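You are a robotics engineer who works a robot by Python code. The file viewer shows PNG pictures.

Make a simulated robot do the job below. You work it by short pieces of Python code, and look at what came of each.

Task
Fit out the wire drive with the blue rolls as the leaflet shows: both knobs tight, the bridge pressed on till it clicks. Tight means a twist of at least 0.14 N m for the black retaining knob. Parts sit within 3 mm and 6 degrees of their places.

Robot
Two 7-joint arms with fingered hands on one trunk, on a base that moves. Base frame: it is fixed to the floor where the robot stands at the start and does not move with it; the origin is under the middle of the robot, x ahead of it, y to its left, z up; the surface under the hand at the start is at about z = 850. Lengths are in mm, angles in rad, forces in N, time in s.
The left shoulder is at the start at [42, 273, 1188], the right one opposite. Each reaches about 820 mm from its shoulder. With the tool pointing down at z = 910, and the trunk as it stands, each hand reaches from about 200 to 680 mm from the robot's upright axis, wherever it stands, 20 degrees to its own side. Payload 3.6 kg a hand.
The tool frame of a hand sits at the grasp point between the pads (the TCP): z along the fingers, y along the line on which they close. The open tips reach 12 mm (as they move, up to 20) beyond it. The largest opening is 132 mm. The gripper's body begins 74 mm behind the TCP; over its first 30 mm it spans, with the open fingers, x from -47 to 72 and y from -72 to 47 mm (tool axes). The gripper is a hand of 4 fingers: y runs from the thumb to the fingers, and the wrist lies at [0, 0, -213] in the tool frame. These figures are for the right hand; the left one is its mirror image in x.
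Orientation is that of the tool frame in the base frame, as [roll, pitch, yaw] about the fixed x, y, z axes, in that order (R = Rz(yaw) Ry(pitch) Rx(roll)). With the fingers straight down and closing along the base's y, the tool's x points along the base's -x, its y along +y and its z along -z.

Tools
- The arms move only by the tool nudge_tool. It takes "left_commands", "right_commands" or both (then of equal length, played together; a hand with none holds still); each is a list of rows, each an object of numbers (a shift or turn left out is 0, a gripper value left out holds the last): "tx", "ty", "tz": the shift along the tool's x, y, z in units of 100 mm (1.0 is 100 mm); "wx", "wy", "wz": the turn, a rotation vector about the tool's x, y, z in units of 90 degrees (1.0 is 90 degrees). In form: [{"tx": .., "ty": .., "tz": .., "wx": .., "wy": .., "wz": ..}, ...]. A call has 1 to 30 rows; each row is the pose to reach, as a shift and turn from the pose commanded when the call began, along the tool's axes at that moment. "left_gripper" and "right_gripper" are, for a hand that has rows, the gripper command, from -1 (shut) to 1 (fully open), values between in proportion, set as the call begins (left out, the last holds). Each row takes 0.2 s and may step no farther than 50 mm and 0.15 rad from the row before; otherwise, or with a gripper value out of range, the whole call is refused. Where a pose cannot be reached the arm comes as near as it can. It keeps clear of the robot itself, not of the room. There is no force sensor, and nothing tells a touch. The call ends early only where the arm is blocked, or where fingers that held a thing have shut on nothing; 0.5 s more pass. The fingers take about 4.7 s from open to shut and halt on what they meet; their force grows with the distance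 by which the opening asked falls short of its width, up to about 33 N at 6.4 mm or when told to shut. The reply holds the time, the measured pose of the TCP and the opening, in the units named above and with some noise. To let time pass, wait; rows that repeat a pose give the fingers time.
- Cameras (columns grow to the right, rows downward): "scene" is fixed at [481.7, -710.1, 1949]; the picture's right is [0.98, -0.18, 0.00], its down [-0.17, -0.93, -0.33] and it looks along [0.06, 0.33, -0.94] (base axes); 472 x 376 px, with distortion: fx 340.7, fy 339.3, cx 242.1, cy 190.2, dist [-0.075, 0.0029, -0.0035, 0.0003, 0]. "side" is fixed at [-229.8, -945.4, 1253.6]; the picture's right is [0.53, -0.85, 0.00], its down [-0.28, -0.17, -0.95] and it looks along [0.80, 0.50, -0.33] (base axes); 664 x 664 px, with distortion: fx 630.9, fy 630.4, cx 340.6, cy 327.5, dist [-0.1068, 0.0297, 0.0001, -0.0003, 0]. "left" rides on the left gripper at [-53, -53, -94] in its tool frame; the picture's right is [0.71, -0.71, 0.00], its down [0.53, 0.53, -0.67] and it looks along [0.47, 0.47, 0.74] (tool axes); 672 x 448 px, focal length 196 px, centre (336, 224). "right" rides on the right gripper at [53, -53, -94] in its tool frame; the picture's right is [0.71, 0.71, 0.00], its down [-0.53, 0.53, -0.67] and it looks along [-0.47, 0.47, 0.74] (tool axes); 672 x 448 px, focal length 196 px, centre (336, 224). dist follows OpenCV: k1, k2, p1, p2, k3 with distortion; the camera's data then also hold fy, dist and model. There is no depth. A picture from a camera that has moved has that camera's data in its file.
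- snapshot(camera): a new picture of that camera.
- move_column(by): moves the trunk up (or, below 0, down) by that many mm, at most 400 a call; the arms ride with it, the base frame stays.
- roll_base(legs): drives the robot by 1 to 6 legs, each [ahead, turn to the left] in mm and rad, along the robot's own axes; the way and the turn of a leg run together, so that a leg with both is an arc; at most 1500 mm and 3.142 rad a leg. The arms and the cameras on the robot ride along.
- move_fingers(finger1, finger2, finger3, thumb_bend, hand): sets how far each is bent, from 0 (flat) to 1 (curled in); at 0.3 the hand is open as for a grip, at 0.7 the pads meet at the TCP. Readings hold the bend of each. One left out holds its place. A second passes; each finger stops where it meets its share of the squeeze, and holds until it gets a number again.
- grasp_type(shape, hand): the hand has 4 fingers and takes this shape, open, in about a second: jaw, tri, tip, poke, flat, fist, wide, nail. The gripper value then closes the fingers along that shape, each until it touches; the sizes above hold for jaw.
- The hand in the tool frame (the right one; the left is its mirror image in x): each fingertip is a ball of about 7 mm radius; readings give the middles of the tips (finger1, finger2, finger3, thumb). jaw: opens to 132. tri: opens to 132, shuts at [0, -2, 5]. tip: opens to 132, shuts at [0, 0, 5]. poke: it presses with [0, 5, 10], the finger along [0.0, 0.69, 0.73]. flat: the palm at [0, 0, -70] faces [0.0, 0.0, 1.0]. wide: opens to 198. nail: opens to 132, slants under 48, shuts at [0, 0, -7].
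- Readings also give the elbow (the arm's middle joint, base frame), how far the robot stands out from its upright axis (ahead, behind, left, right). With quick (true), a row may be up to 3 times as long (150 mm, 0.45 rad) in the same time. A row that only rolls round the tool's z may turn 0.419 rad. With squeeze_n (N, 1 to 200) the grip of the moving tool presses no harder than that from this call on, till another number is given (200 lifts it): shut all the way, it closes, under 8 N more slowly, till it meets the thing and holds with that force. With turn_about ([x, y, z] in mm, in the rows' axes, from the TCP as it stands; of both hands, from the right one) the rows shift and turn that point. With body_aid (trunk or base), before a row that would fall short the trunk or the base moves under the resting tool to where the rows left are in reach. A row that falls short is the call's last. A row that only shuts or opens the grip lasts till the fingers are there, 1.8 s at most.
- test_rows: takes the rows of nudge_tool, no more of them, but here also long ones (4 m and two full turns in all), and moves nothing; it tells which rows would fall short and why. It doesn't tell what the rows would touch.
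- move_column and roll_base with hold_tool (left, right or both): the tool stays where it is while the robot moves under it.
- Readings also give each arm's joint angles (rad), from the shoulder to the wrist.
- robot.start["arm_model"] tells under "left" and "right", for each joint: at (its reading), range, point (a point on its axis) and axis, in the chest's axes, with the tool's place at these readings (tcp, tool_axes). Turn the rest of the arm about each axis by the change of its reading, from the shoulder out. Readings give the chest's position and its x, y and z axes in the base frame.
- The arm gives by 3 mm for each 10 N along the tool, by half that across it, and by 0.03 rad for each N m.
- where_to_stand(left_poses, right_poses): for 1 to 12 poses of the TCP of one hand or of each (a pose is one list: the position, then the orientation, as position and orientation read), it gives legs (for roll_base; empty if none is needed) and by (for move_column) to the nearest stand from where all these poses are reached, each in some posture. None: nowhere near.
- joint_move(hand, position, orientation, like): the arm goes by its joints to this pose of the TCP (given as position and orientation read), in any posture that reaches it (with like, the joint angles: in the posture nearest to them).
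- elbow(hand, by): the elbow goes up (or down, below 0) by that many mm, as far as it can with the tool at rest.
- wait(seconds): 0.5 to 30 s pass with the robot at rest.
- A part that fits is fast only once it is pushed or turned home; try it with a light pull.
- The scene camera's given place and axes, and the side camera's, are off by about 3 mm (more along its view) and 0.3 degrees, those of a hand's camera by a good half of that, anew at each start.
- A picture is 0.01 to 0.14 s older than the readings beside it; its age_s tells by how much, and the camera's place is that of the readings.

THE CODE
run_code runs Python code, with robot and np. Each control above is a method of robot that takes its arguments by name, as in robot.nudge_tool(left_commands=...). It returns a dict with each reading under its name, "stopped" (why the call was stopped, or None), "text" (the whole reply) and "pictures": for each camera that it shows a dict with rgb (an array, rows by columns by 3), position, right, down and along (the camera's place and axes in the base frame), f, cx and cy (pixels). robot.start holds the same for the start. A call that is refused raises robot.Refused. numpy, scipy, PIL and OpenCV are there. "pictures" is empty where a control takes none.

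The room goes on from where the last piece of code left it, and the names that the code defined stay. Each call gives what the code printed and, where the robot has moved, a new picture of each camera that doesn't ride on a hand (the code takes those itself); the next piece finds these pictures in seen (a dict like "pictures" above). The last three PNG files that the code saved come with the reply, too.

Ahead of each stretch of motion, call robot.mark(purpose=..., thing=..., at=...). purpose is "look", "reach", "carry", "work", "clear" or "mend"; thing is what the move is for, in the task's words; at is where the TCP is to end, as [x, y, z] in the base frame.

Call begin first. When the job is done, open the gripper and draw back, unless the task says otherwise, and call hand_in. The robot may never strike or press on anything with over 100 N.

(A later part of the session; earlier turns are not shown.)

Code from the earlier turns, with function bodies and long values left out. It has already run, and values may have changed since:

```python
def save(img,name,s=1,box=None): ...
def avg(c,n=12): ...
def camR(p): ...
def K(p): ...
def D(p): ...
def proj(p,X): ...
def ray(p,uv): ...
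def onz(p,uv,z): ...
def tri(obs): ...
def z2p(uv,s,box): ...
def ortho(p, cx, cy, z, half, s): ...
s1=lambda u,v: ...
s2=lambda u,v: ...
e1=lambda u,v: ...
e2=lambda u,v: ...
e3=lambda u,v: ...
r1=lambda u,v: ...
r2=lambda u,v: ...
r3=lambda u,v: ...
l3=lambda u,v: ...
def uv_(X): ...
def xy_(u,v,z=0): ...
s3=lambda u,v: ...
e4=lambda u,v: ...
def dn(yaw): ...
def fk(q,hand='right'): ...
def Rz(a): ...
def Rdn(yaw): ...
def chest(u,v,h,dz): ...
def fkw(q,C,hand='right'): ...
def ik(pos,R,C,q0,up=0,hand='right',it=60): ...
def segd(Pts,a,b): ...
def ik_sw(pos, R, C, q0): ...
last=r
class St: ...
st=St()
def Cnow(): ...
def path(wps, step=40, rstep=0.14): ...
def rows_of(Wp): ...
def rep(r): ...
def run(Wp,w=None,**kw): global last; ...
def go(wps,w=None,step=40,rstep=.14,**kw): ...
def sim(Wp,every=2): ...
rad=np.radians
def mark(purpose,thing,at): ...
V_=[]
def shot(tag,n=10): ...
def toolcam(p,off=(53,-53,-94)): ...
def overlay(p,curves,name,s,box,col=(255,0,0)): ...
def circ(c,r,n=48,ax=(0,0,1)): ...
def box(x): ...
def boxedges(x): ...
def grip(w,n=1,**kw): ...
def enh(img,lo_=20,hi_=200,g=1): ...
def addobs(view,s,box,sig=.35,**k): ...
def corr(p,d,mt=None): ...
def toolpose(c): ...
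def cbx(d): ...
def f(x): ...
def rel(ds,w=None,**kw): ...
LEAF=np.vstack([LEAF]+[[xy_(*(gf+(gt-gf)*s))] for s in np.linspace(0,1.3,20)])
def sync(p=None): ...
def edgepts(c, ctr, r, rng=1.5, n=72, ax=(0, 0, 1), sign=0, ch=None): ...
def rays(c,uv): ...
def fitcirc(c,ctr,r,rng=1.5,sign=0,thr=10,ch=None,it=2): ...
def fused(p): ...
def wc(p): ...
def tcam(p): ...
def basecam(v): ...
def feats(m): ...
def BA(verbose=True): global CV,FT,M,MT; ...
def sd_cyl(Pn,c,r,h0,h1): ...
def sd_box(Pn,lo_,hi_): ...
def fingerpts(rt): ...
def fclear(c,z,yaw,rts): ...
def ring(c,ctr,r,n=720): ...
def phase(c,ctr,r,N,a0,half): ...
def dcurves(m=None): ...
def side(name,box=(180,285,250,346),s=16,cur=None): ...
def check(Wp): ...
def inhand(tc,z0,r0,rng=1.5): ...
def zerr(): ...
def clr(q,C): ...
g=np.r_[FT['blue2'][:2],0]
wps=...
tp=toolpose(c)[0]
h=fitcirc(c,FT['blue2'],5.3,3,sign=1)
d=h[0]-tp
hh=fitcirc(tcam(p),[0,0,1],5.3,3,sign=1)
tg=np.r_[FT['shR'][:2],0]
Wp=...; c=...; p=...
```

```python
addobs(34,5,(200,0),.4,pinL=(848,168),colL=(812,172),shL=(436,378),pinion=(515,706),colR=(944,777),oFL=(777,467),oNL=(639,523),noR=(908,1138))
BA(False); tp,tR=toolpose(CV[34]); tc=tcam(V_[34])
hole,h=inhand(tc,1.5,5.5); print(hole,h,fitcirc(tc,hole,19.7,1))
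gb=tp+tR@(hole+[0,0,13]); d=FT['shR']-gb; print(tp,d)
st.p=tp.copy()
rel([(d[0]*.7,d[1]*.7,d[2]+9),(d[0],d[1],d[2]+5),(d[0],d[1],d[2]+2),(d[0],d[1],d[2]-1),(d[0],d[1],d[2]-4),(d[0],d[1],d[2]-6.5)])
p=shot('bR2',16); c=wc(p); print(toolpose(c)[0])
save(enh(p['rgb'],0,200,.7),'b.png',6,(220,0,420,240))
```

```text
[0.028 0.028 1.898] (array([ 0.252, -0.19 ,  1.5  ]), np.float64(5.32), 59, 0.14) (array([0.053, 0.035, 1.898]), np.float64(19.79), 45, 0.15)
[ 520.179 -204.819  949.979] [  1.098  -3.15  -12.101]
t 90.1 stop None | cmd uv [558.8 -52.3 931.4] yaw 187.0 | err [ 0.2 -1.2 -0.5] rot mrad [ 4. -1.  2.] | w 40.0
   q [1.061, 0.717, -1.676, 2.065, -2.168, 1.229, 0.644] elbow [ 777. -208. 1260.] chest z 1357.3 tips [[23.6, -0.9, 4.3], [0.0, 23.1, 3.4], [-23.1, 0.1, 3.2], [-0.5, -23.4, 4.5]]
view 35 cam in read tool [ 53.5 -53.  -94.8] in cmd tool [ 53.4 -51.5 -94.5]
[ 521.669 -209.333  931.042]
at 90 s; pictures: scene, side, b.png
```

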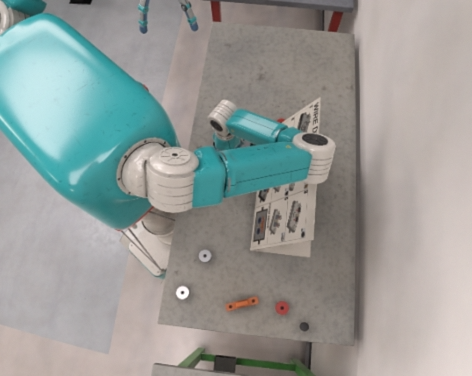

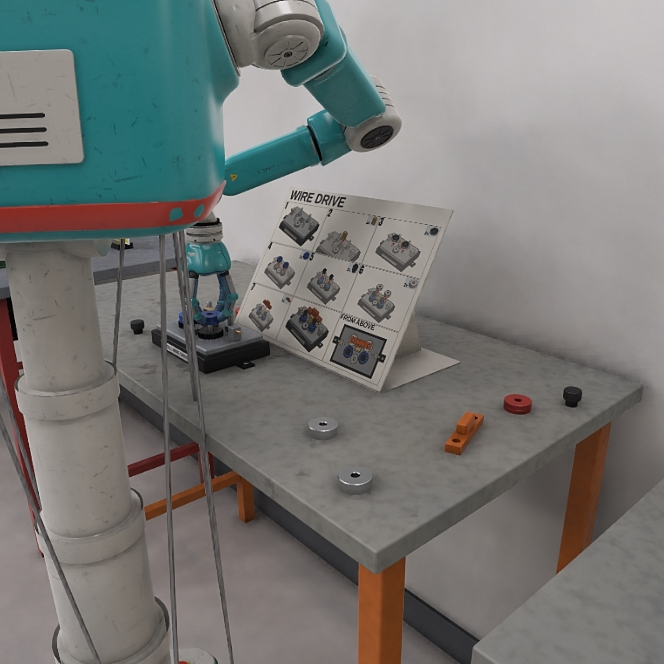

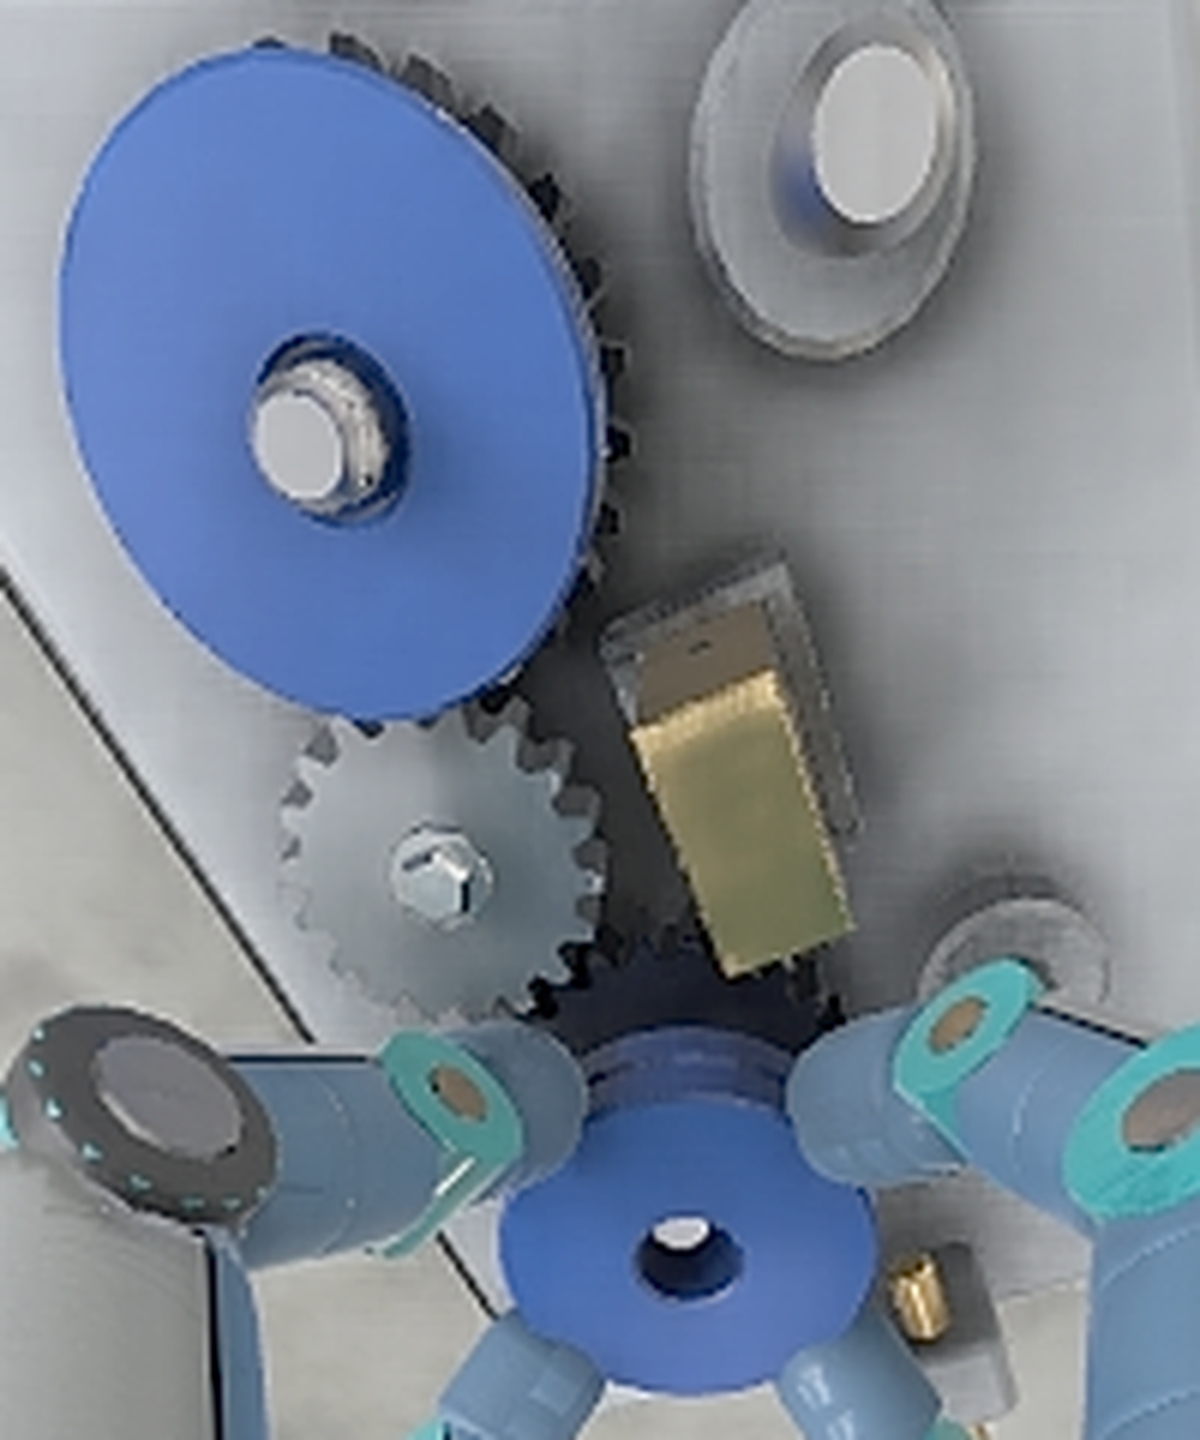

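```python
addobs(35,6,(220,0),.4,pinL=(876,134),shL=(298,446),pinion=(438,887),oFL=(783,563),oNL=(602,648)); addobs(35,6,(220,0),.5,shR=(680,1227))
BA(False); tp,tR=toolpose(CV[35]); gb=tp+tR@(hole+[0,0,13]); d=FT['shR']-gb; print(tp,d)
st.p=tp.copy()
rel([(d[0],d[1],-.5),(d[0],d[1],-2.5),(d[0],d[1],-5.5)])
if zerr()<1.5:
    rel([(0,0,-2.5),(0,0,-5)]); zerr()
p=shot('bR3',10); save(enh(p['rgb'],0,200,.7),'b.png',8,(275,125,395,245))
```

```text
[ 521.841 -208.809  931.242] [-0.556  0.745  6.75 ]
t 91.1 stop None | cmd uv [558.8 -52.4 925.7] yaw 187.0 | err [-0.1  0.5  1.5] rot mrad [ 4. -3.  2.] | w 40.0
   q [1.054, 0.709, -1.679, 2.053, -2.176, 1.225, 0.644] elbow [ 777. -207. 1255.] chest z 1357.3 tips [[23.6, -0.9, 4.3], [0.0, 23.1, 3.4], [-23.1, 0.1, 3.2], [-0.5, -23.4, 4.5]]
zerr [-0.9  0.9  1.1]
t 91.8 stop None | cmd uv [558.8 -52.4 920.7] yaw 187.0 | err [-0.8 -0.  -0. ] rot mrad [ 4. -3.  2.] | w 40.0
   q [1.045, 0.705, -1.684, 2.04, -2.187, 1.216, 0.641] elbow [ 775. -204. 1251.] chest z 1357.3 tips [[23.6, -0.9, 4.3], [0.0, 23.1, 3.4], [-23.1, 0.1, 3.2], [-0.5, -23.4, 4.5]]
zerr [-0.5  0.2  0.4]
view 36 cam in read tool [ 54.  -53.7 -95.2] in cmd tool [ 52.8 -53.5 -95.6]
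at 92 s; pictures: scene, side, b.png
```

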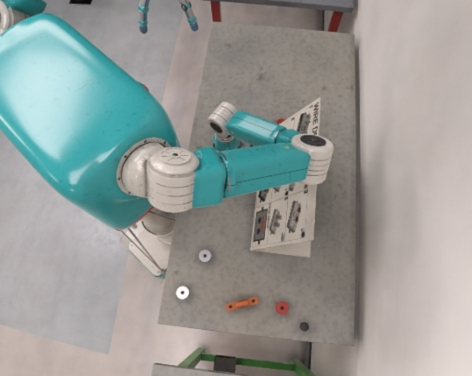

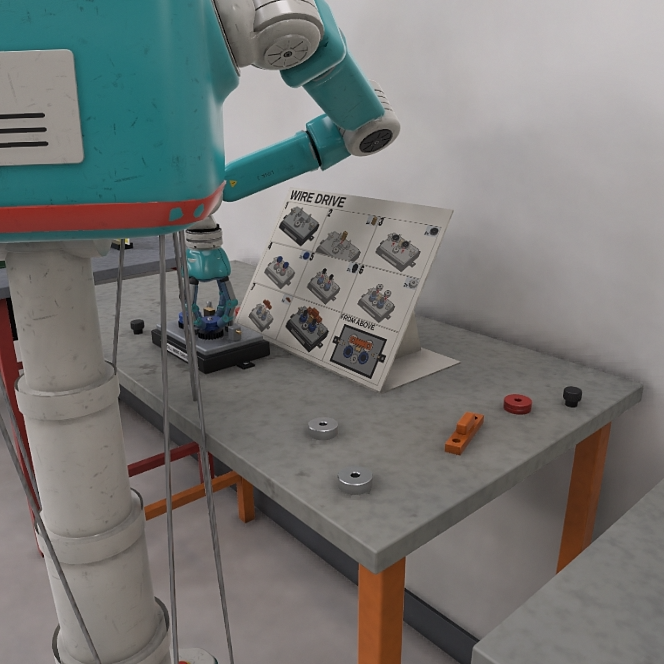

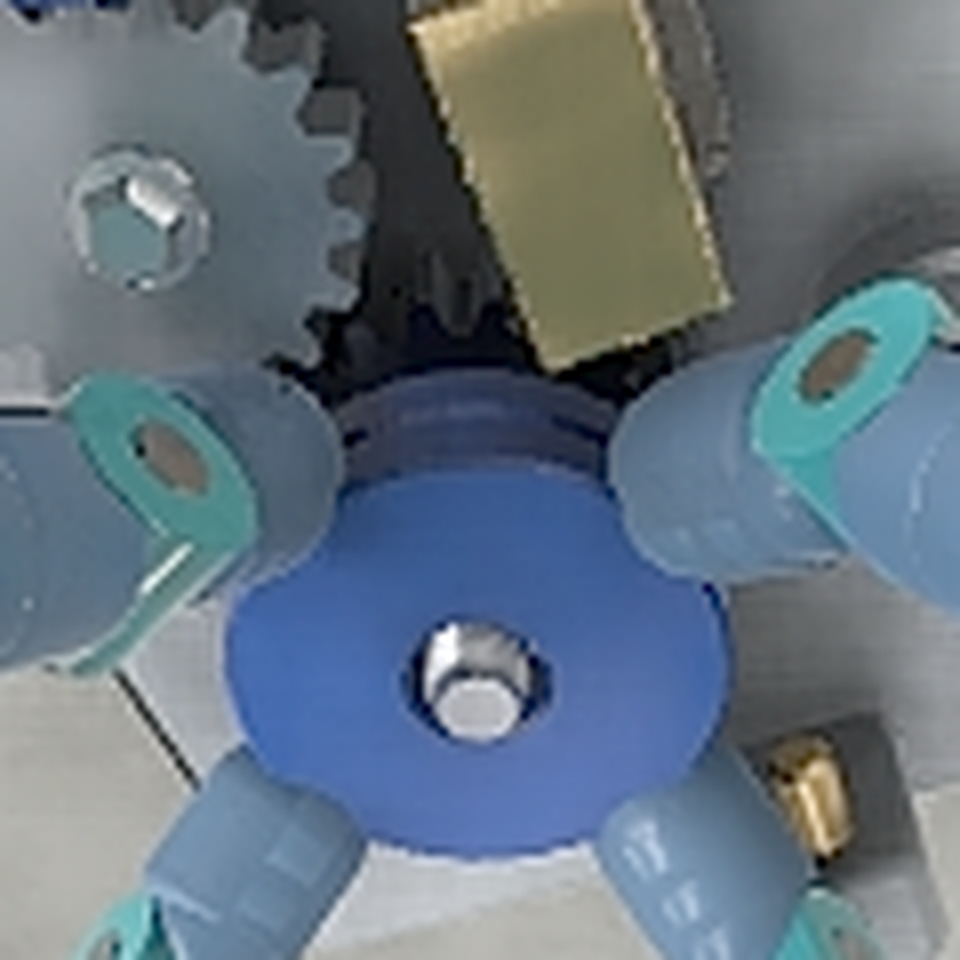

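```python
mark('clear','blue roll',st.p+[0,0,40])
rel([(0,0,0),(0,0,0),(0,0,1),(0,0,5),(0,0,18),(0,0,40)],w=46)
p=shot('bR4',12); c=wc(p); sync()
overlay(dict(c,rgb=enh(p['rgb'],0,200,.7)),[circ(FT['sbR']+[0,0,23],19.8),circ(FT['sbL']+[0,0,23],19.8)],'b.png',5,(240,10,420,220))
g=np.r_[FT['knob1'][:2],0]
Wp=path([(xy_(525,120,955),rad(260)),(g+[0,0,902],rad(285))],step=35)
if check(Wp):
    mark('reach','black retaining knob',g+[0,0,874]); run(Wp)
    p=shot('k1a',16); c=wc(p); tp=toolpose(c)[0]; print(tp)
    save(enh(ortho(c,*FT['knob1'],25,16),0,150,.7),'a.png')
    side('c.png',box=(115,285,250,350),s=9,cur=[circ(FT['knob1'],14),circ(FT['knob1']-[0,0,23.5],9),circ(FT['sbR']+[0,0,23],19.8)])
```

```text
t 93.9 stop None | cmd uv [558.8 -52.4 960.7] yaw 187.0 | err [ 1.5 -1.1  0.4] rot mrad [ 4. -3.  2.] | w 45.9
   q [1.101, 0.754, -1.637, 2.138, -2.117, 1.274, 0.66] elbow [ 784. -210. 1273.] chest z 1357.3 tips [[28.6, -0.3, 4.5], [-0.3, 29.8, 5.2], [-29.2, 0.1, 5.0], [-0.7, -29.2, 5.0]]
view 37 cam in read tool [ 52.7 -51.1 -94.8] in cmd tool [ 53.6 -49.5 -95.5]
sync [ 1.4 -1.7  0.4]
min leaflet clearance 86 ik err 0.0 elbow max u 781 margin [1.64 0.5  0.87 0.42 0.78 0.75 1.49] every row is in reach
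t 97.1 stop None | cmd uv [515.7 157.  902. ] yaw 285.0 | err [-2.1  0.8 -1.1] rot mrad [-3. -0.  1.] | w 46.2
   q [1.264, 0.101, -1.689, 1.044, -1.712, 1.089, -1.504] elbow [ 636.  -67. 1255.] chest z 1355.1 tips [[28.6, -0.3, 4.5], [-0.2, 28.9, 4.4], [-29.2, 0.1, 5.0], [-0.7, -29.2, 5.0]]
view 38 cam in read tool [ 52.9 -52.4 -96.5] in cmd tool [ 54.4 -54.3 -95.3]
[537.341   5.726 901.908]
at 97 s; pictures: scene, side, b.png, a.png, c.png
```

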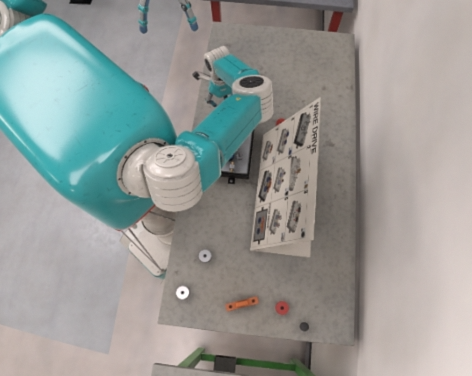

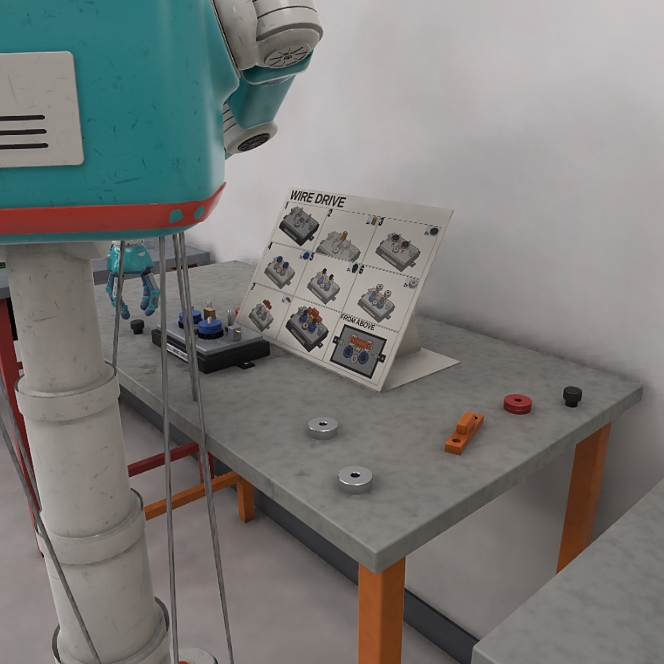

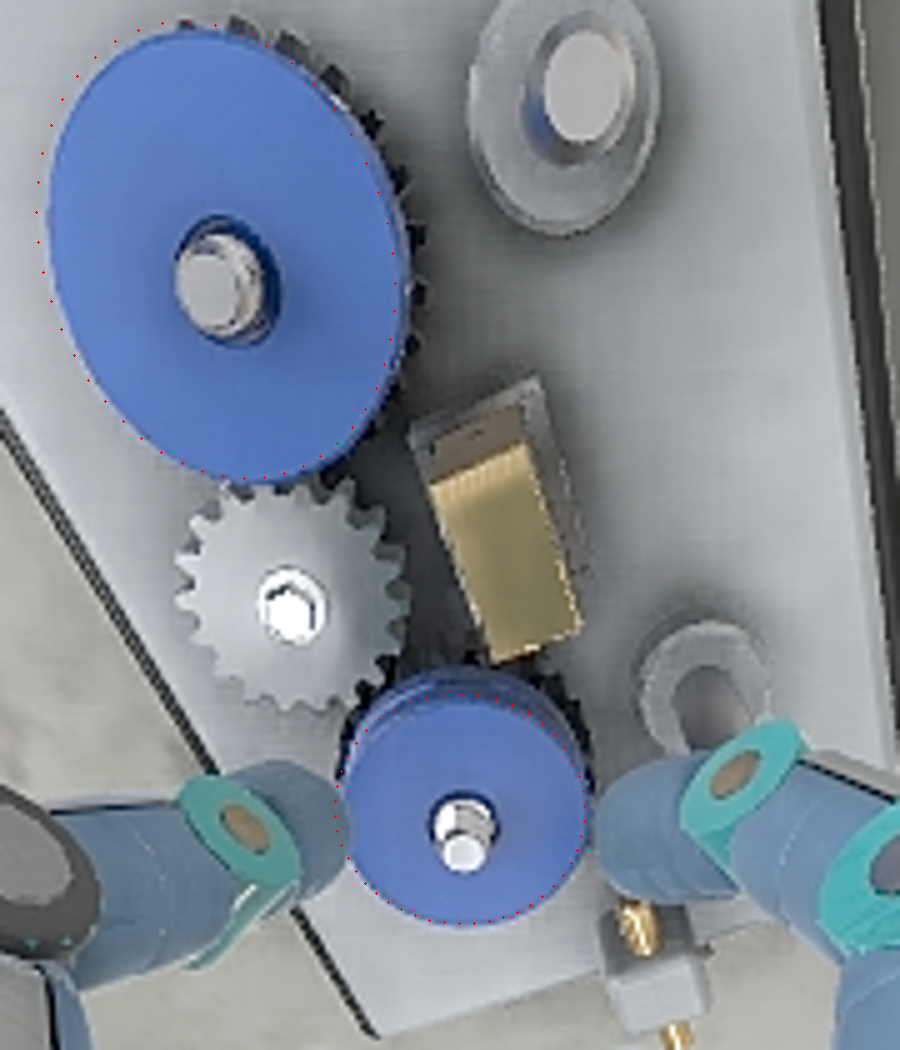

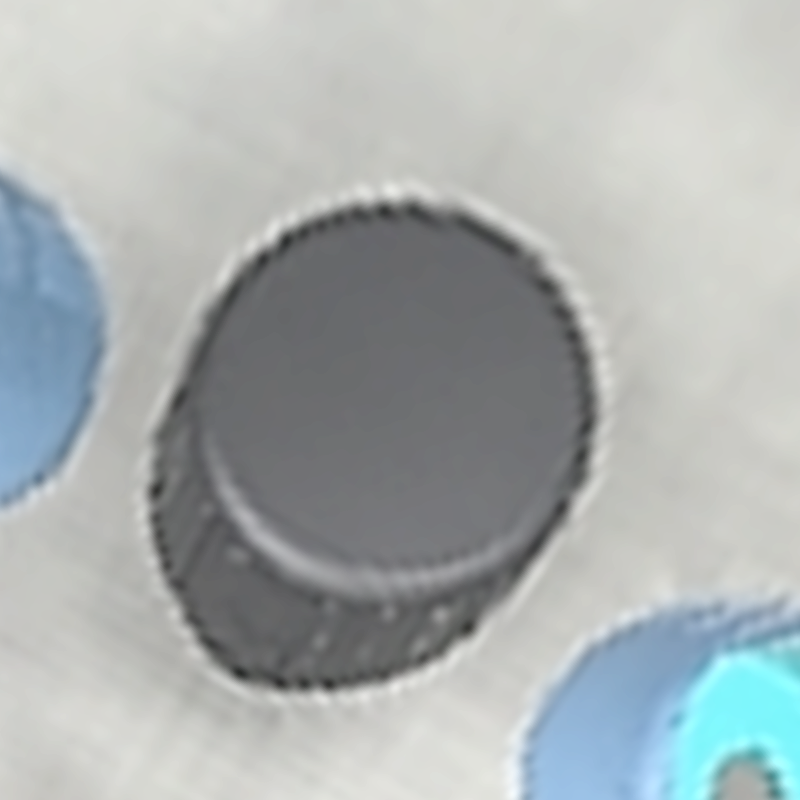

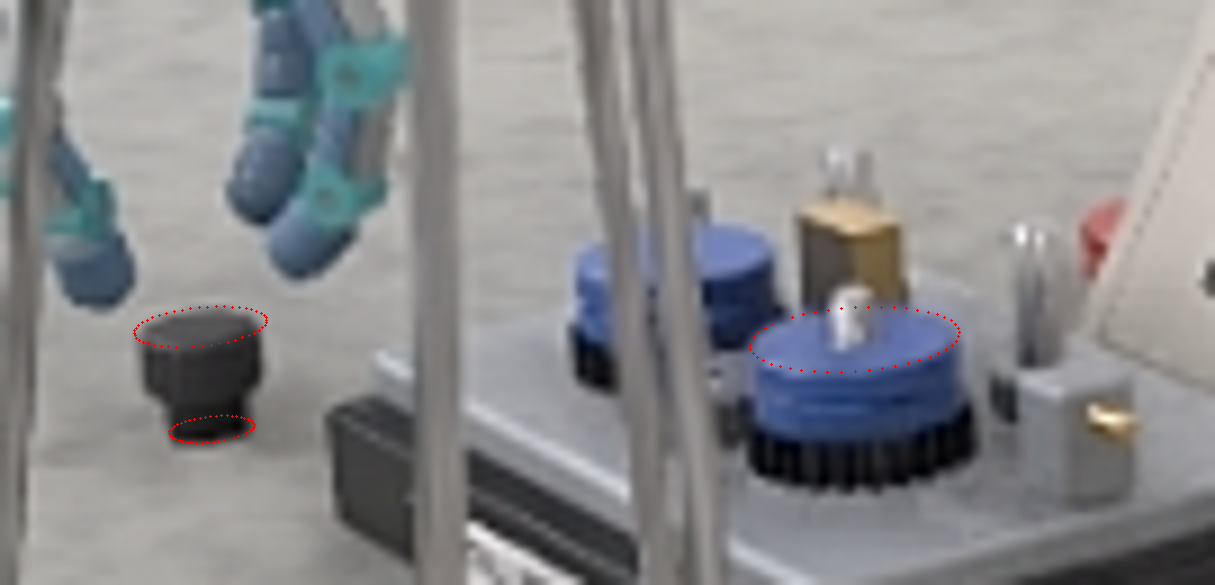

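```python
st.p=tp.copy(); kt=FT['knob1']+[.6,.5,0]; d=kt-tp; print(d)
go([(st.p+[d[0],d[1],d[2]],st.yaw)],step=13,w=40)
grip(18,squeeze_n=10)
p=shot('k1b',16); tc=tcam(p)
overlay(dict(tc,rgb=enh(p['rgb'],0,150,.7)),[circ([0,0,0],12),circ([0,0,13],13),circ([0,0,23.5],8.5)],'a.png',10,(285,145,385,245))
side('c.png',box=(115,295,165,345),s=16,cur=[circ(FT['knob1'],13),circ(FT['knob1']-[0,0,23.5],8.5)]);
```

```text
[  2.281  -0.197 -27.425]
t 98.2 stop None | cmd uv [516.1 157.7 874.5] yaw 285.0 | err [-0.6  1.6 -0.5] rot mrad [-3. -0. -1.] | w 39.1
   q [1.213, 0.049, -1.705, 0.932, -1.719, 1.054, -1.56] elbow [ 620.  -68. 1235.] chest z 1355.1 tips [[25.8, -0.7, 4.2], [0.3, 25.9, 4.8], [-25.9, 0.9, 5.4], [0.3, -27.0, 5.1]]
t 99.6 stop None | cmd uv [516.1 157.7 874.5] yaw 285.0 | err [-0.6 -0.6  0. ] rot mrad [-3. -3.  0.] | w 25.4
   q [1.213, 0.052, -1.707, 0.934, -1.719, 1.052, -1.559] elbow [ 620.  -68. 1235.] chest z 1355.1 tips [[16.7, -0.2, 4.0], [-0.3, 17.1, 3.5], [-17.5, -0.6, 5.1], [-0.1, -17.9, 3.8]]
view 39 cam in read tool [ 53.6 -52.9 -94.6] in cmd tool [ 53.5 -53.8 -94.3]
at 100 s; pictures: scene, side, a.png, c.png
```

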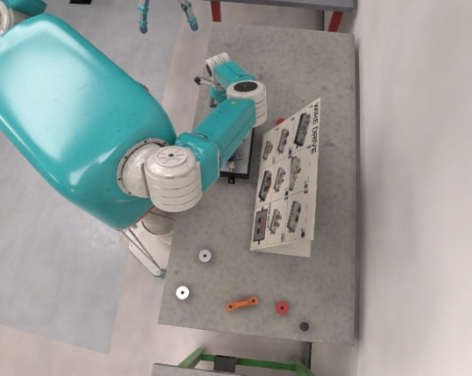

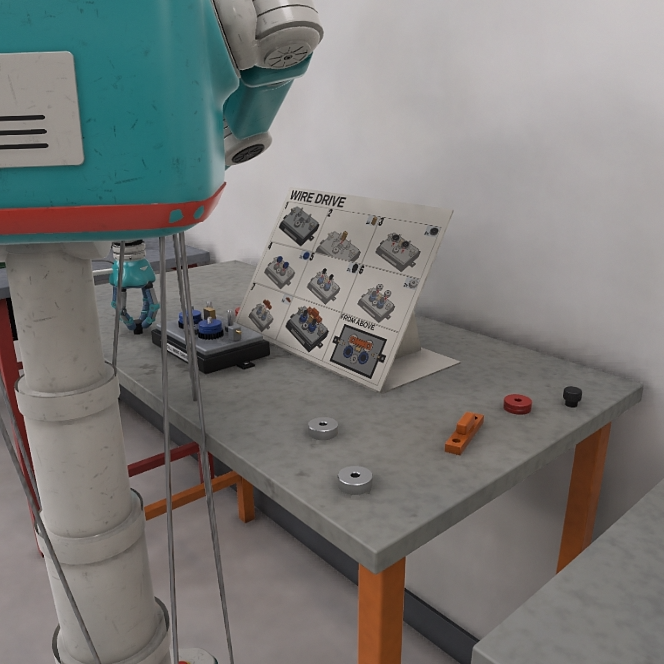

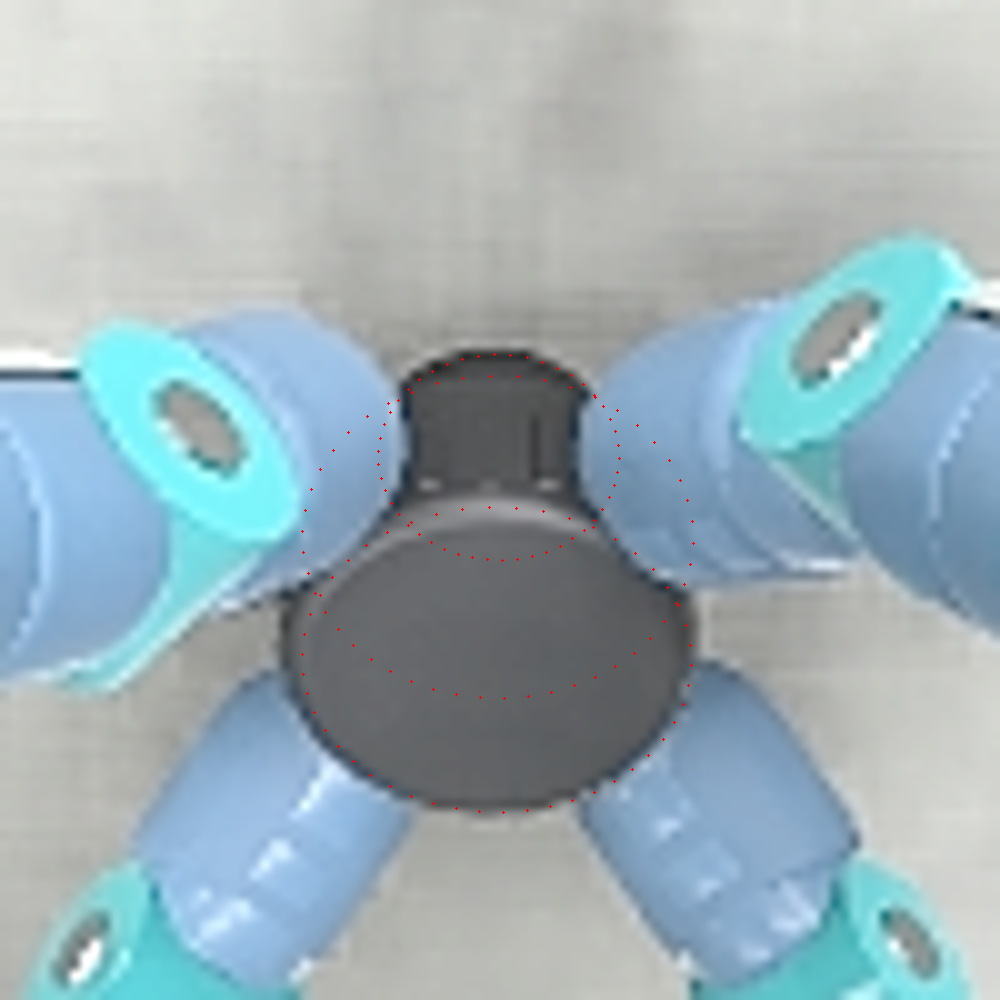

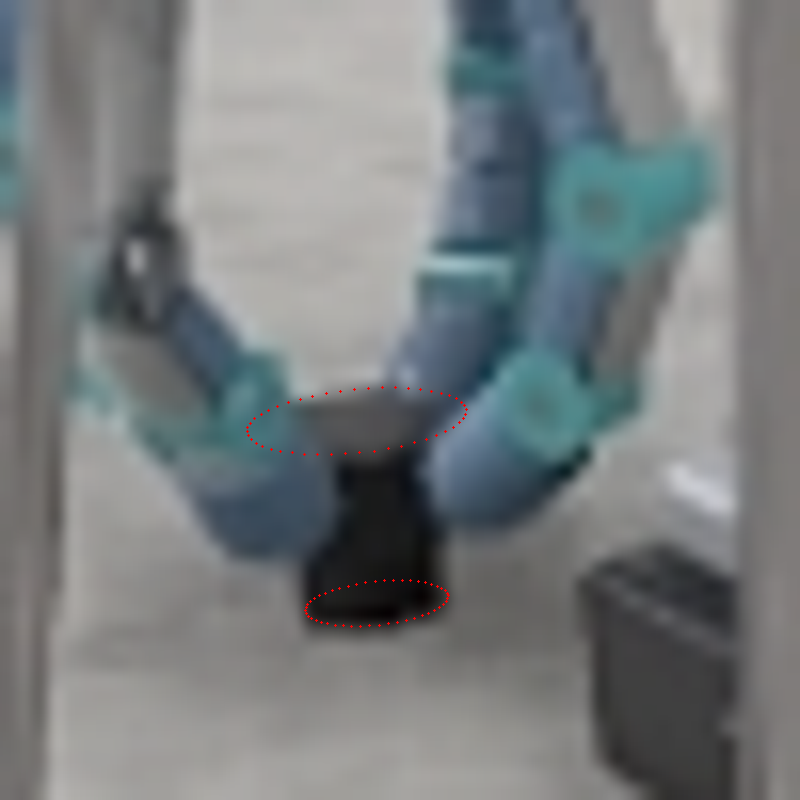

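```python
sync(); tg=np.r_[FT['shL'][:2],0]
Wp=path([(st.p+[0,0,35],st.yaw+rad(5)),(xy_(525,125,958),rad(315)),(tg+[0,10,968],rad(368)),(tg+[0,0,956],rad(378))],step=30)
if check(Wp):
    mark('carry','black retaining knob',tg+[0,0,944]); run(Wp)
    p=shot('kL1',16); c=wc(p); print(toolpose(c)[0]-tg)
    overlay(dict(c,rgb=enh(p['rgb'],0,200,.7)),dcurves(),'b.png',5,(200,0,480,260))
    tc=tcam(p); overlay(dict(tc,rgb=enh(p['rgb'],0,150,.7)),[circ([0,0,0],12),circ([0,0,13],13),circ([0,0,23.5],8.5)],'a.png',10,(285,145,385,245))
```

```text
sync [-0.6 -0.5  0. ]
min leaflet clearance 108 ik err 0.0 elbow max u 750 margin [1.55 0.48 0.69 0.65 1.   0.89 0.3 ] every row is in reach
t 102.9 stop None | cmd uv [559.   19.4 956. ] yaw 378.0 | err [ 0.8  1.  -0.3] rot mrad [-3.  2. -1.] | w 25.3
   q [1.41, 0.559, -1.869, 1.857, -1.852, 1.0, -2.712] elbow [ 745. -126. 1332.] chest z 1355.1 tips [[16.7, -0.2, 4.0], [-0.3, 17.1, 3.5], [-17.5, -0.6, 5.1], [-0.1, -17.9, 3.8]]
view 40 cam in read tool [ 53.3 -52.4 -93.7] in cmd tool [ 52.  -51.4 -93.7]
[  0.696   1.439 955.347]
at 103 s; pictures: scene, side, b.png, a.png
```

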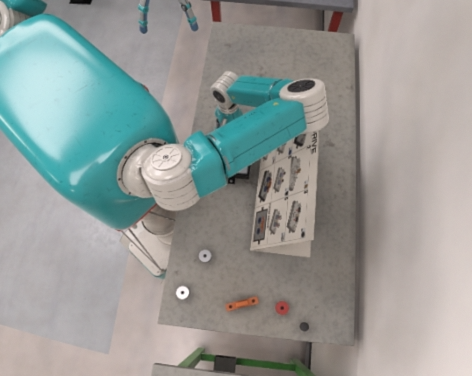

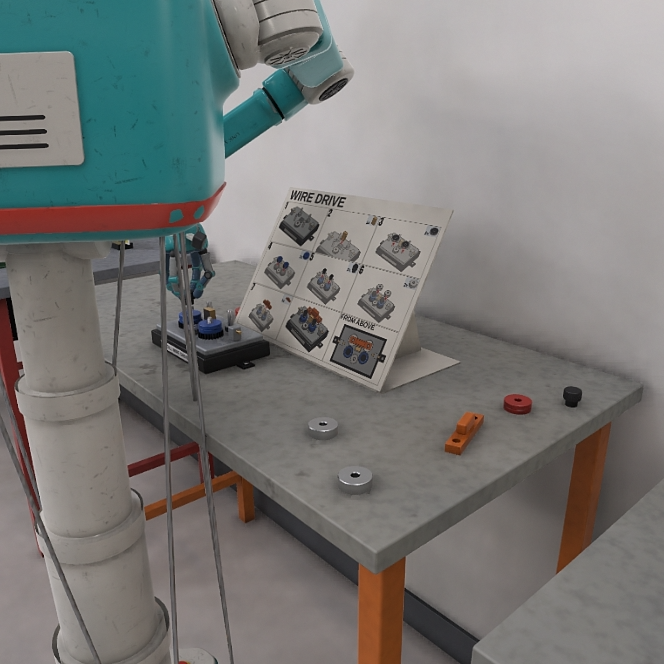

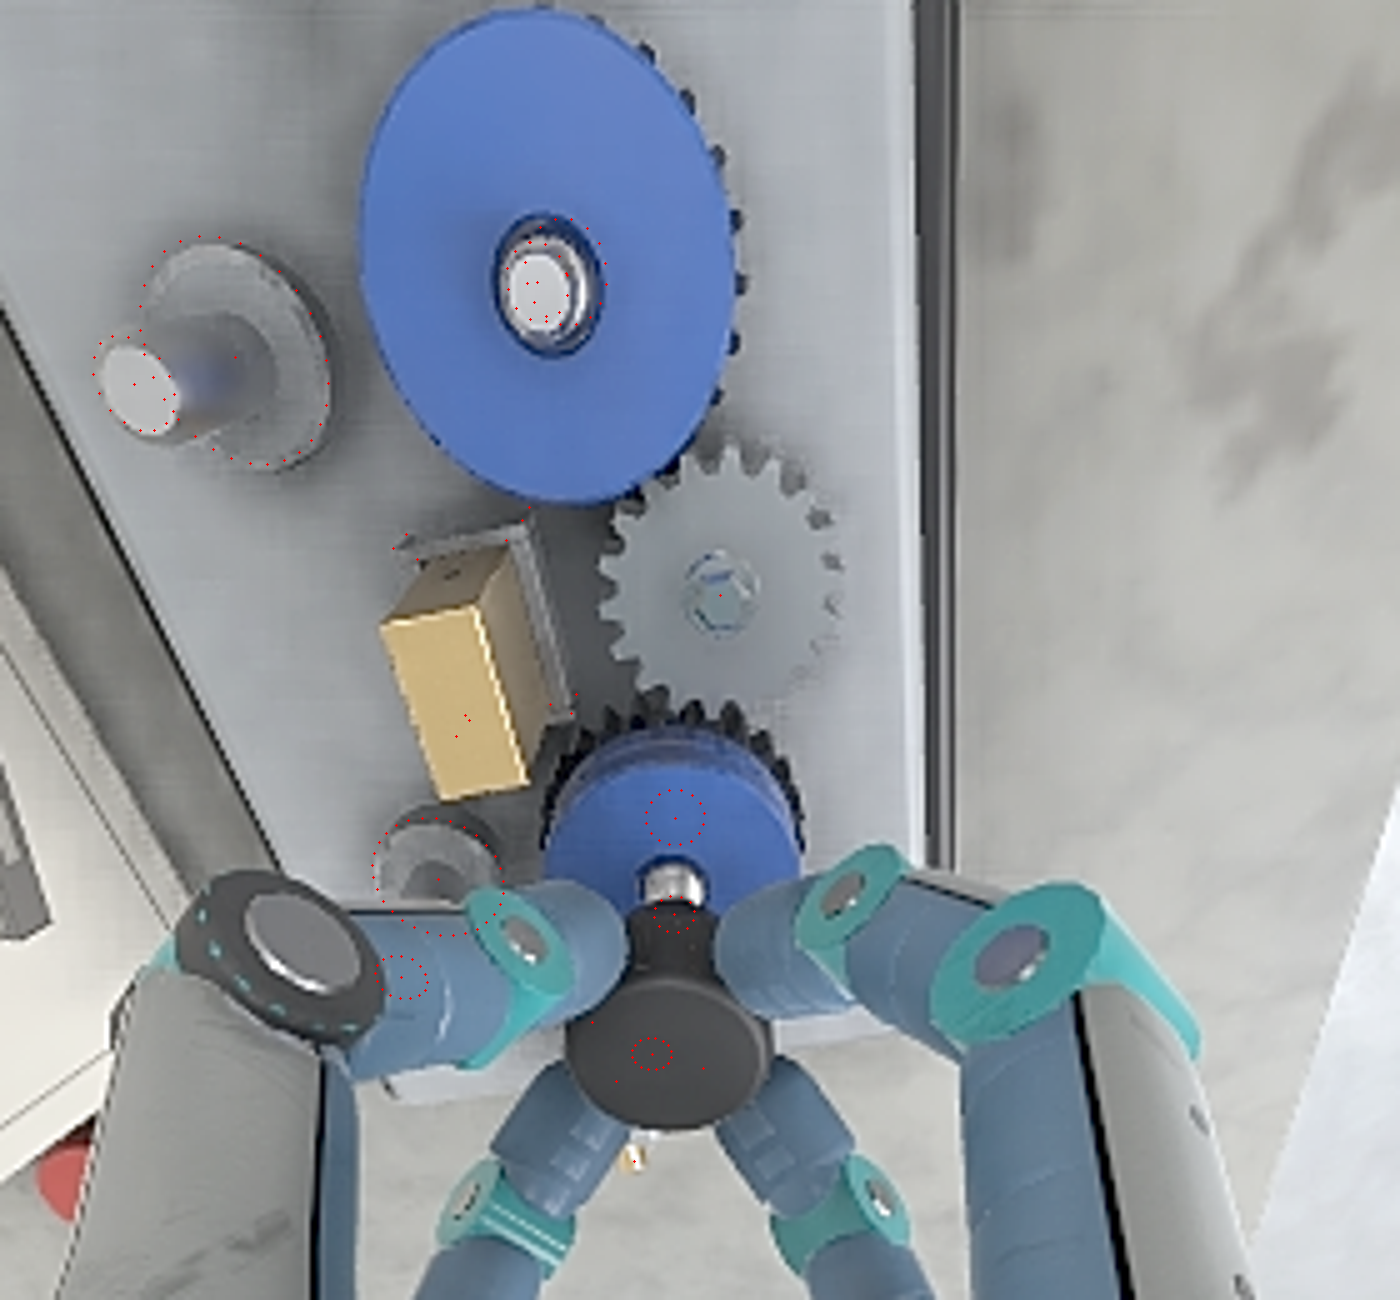

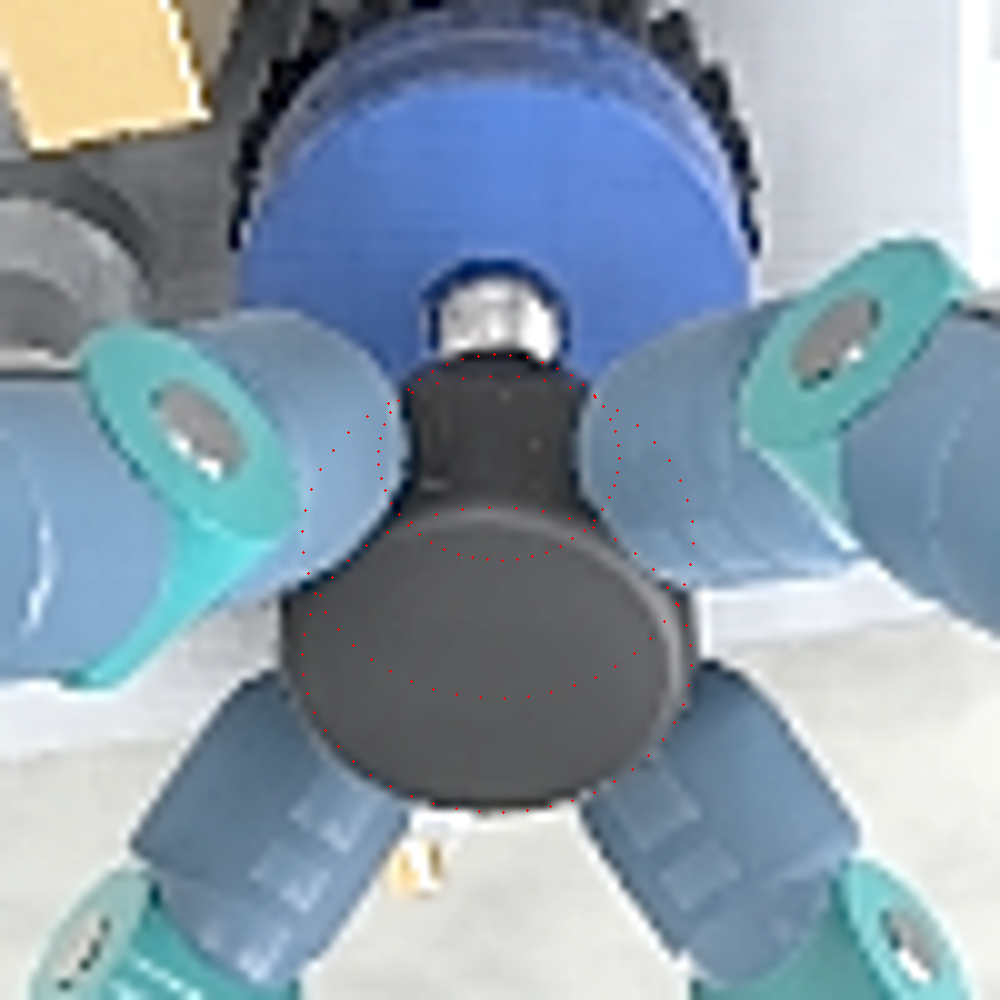

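```python
addobs(40,5,(200,0),.4,pinR=(139,391),shR=(539,293),colR=(235,357),pinion=(721,603),colL=(438,882),oFR=(397,553),noL=(633,1164))
BA(False); print({k:round(float(M[k]),2) for k in 'X Y Z pu pv ph ch su sv sh gu tz hg hb hs hk hr'.split()},MT)
tp,tR=toolpose(CV[40]); kb=tp+tR@[-.4,-.4,23.5]; d=FT['shL']-kb; print(tp,d)
st.p=tp.copy()
rel([(d[0]*.7,d[1]*.7,d[2]+6),(d[0],d[1],d[2]+3),(d[0],d[1],d[2]+1),(d[0],d[1],d[2]-1),(d[0],d[1],d[2]-3)])
p=shot('kL2',16); c=wc(p); print(toolpose(c)[0])
overlay(dict(c,rgb=enh(p['rgb'],0,200,.7)),dcurves(),'b.png',5,(200,0,480,260))
```

```text
{'X': 551.35, 'Y': -179.34, 'Z': 891.08, 'pu': 20.54, 'pv': 35.84, 'ph': 37.54, 'ch': 7.76, 'su': -20.54, 'sv': 35.87, 'sh': 32.26, 'gu': -33.67, 'tz': 852.57, 'hg': 861.88, 'hb': 864.67, 'hs': 864.19, 'hk': 874.69, 'hr': 861.95} [ 1.194  0.111 -0.488  7.788 -1.199 -0.358  0.82 ]
[ 542.311 -138.015  955.365] [-0.9   -0.764 -8.522]
t 104.1 stop None | cmd uv [558.6  19.7 943.8] yaw 378.0 | err [-0.2 -0.5  1.8] rot mrad [-4.  2. -2.] | w 25.3
   q [1.391, 0.545, -1.878, 1.84, -1.873, 0.991, -2.704] elbow [ 747. -124. 1327.] chest z 1355.1 tips [[16.7, -0.2, 4.0], [-0.3, 17.1, 3.5], [-17.5, -0.6, 5.1], [-0.1, -17.9, 3.8]]
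view 41 cam in read tool [ 53.2 -53.3 -94.6] in cmd tool [ 53.4 -53.3 -96.8]
[ 541.324 -139.334  945.711]
at 104 s; pictures: scene, side, b.png
```

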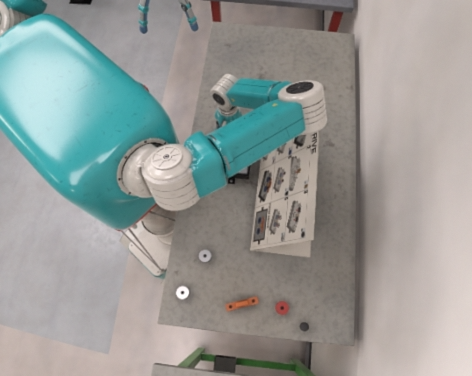

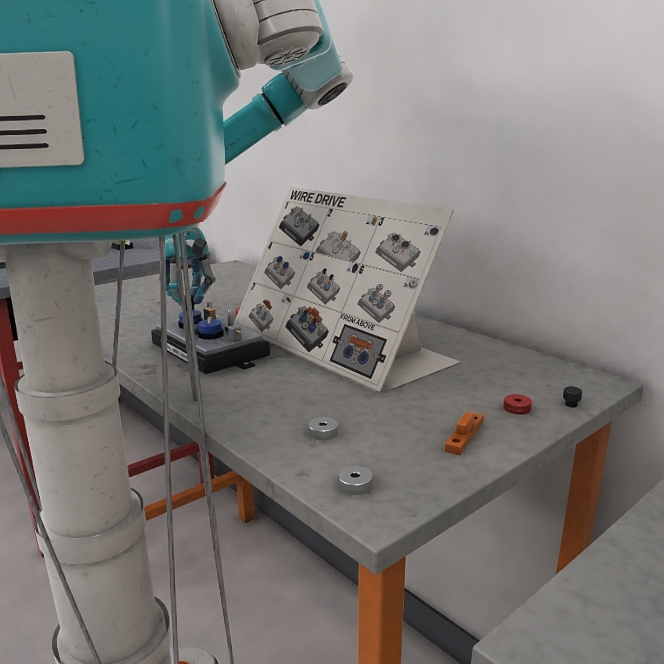

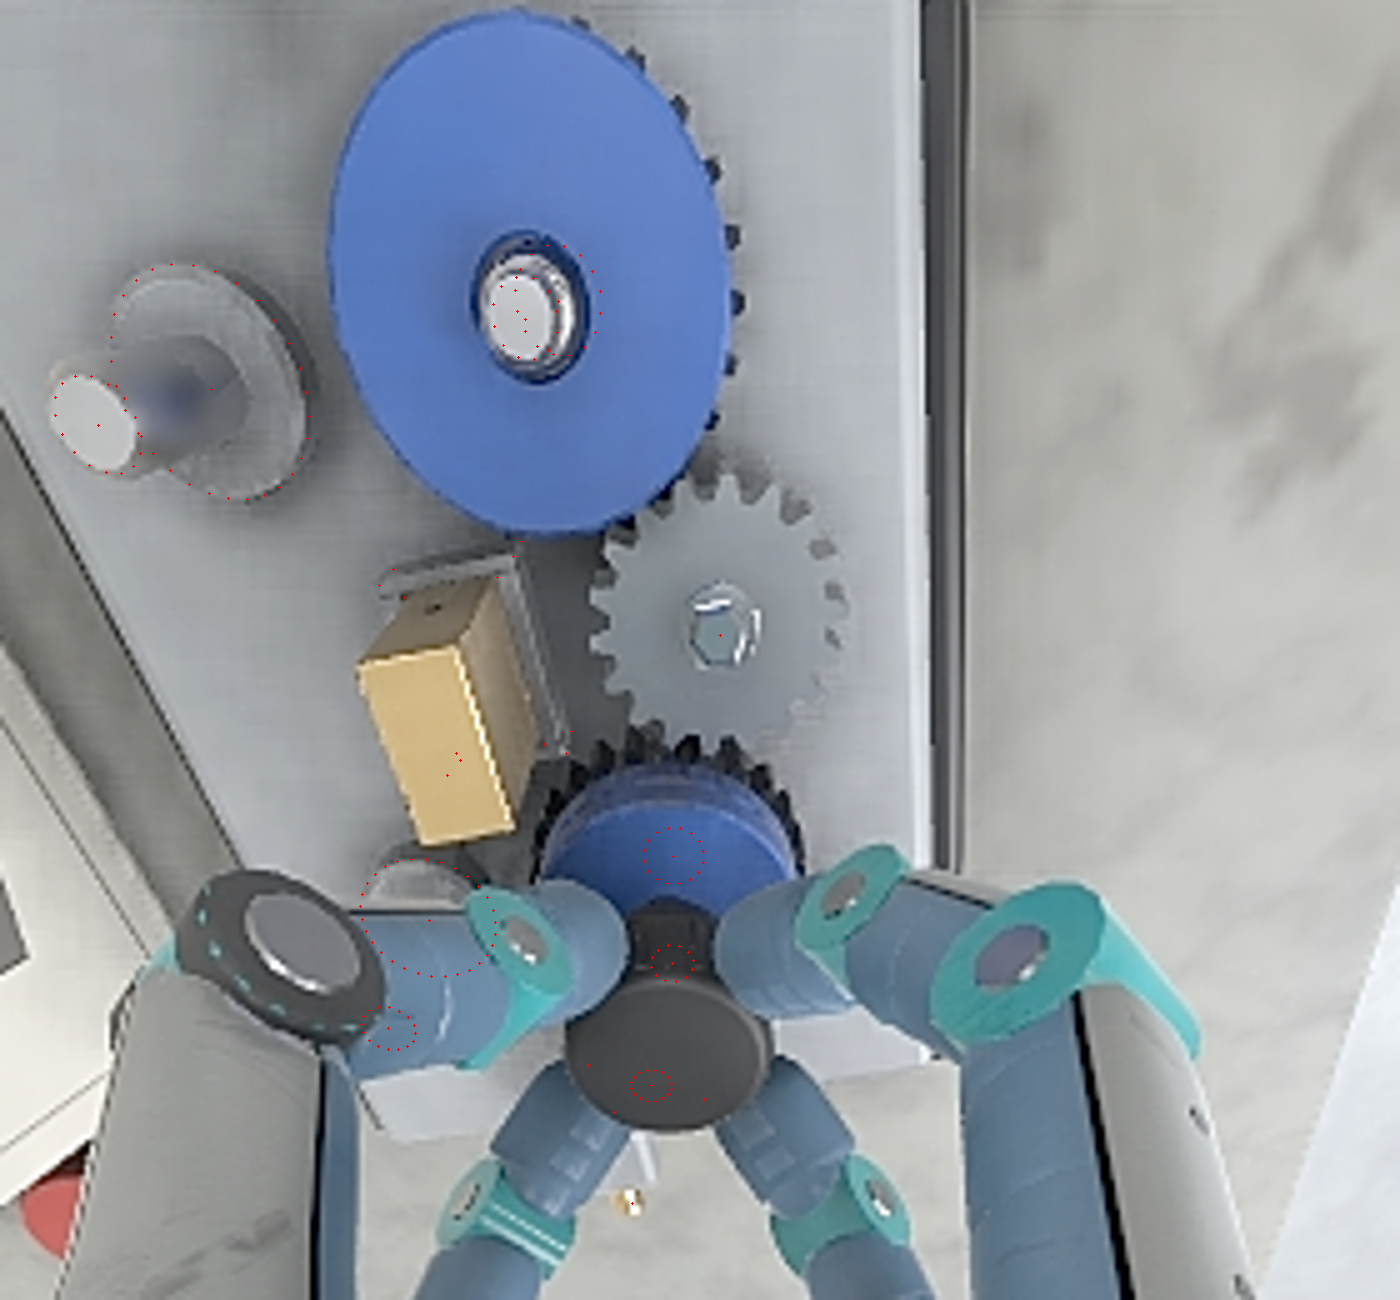

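```python
addobs(41,5,(200,0),.4,pinR=(94,422),shR=(520,318),colR=(210,382),pinion=(716,637),oFR=(379,587),noL=(630,1205))
BA(False); print({k:round(float(M[k]),2) for k in 'X Y Z pu pv ph ch su sv sh gu tz hg hb hs hk hr'.split()},MT)
for v in (40,41):
    tp,tR=toolpose(CV[v]); kb=tp+tR@[-.4,-.4,23.5]; d=FT['shL']-kb; print(tp,d, fitcirc(CV[v],FT['sbR']+[0,0,23],19.8,1),FT['sbR'])
tc=tcam(V_[41])
overlay(dict(tc,rgb=enh(V_[41]['rgb'],0,150,.7)),[circ([-.4,-.4,0],12),circ([-.4,-.4,13],13),circ([-.4,-.4,23.5],8.5)],'a.png',10,(285,145,385,245))
side('c.png',box=(160,280,230,340),s=14,cur=[circ(FT['shL'],8.5),circ(FT['sbL']+[0,0,23],19.8)]);
```

```text
{'X': 551.36, 'Y': -179.39, 'Z': 891.07, 'pu': 20.53, 'pv': 35.88, 'ph': 37.54, 'ch': 7.59, 'su': -20.49, 'sv': 35.87, 'sh': 32.38, 'gu': -33.59, 'tz': 852.56, 'hg': 861.86, 'hb': 864.68, 'hs': 864.25, 'hk': 874.71, 'hr': 861.98} [ 1.242  0.115 -0.496  7.917 -1.239 -0.352  0.928]
[ 542.369 -138.092  955.338] [-0.886 -0.75  -8.393] (array([ 521.11 , -207.768,  914.069]), np.float64(19.58), 68, 0.12) [ 521.479 -207.918  891.069]
[ 541.124 -139.107  945.568] [0.329 0.31  1.376] (array([ 521.24 , -207.975,  914.069]), np.float64(19.62), 64, 0.09) [ 521.479 -207.918  891.069]
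at 104 s; pictures: a.png, c.png
```

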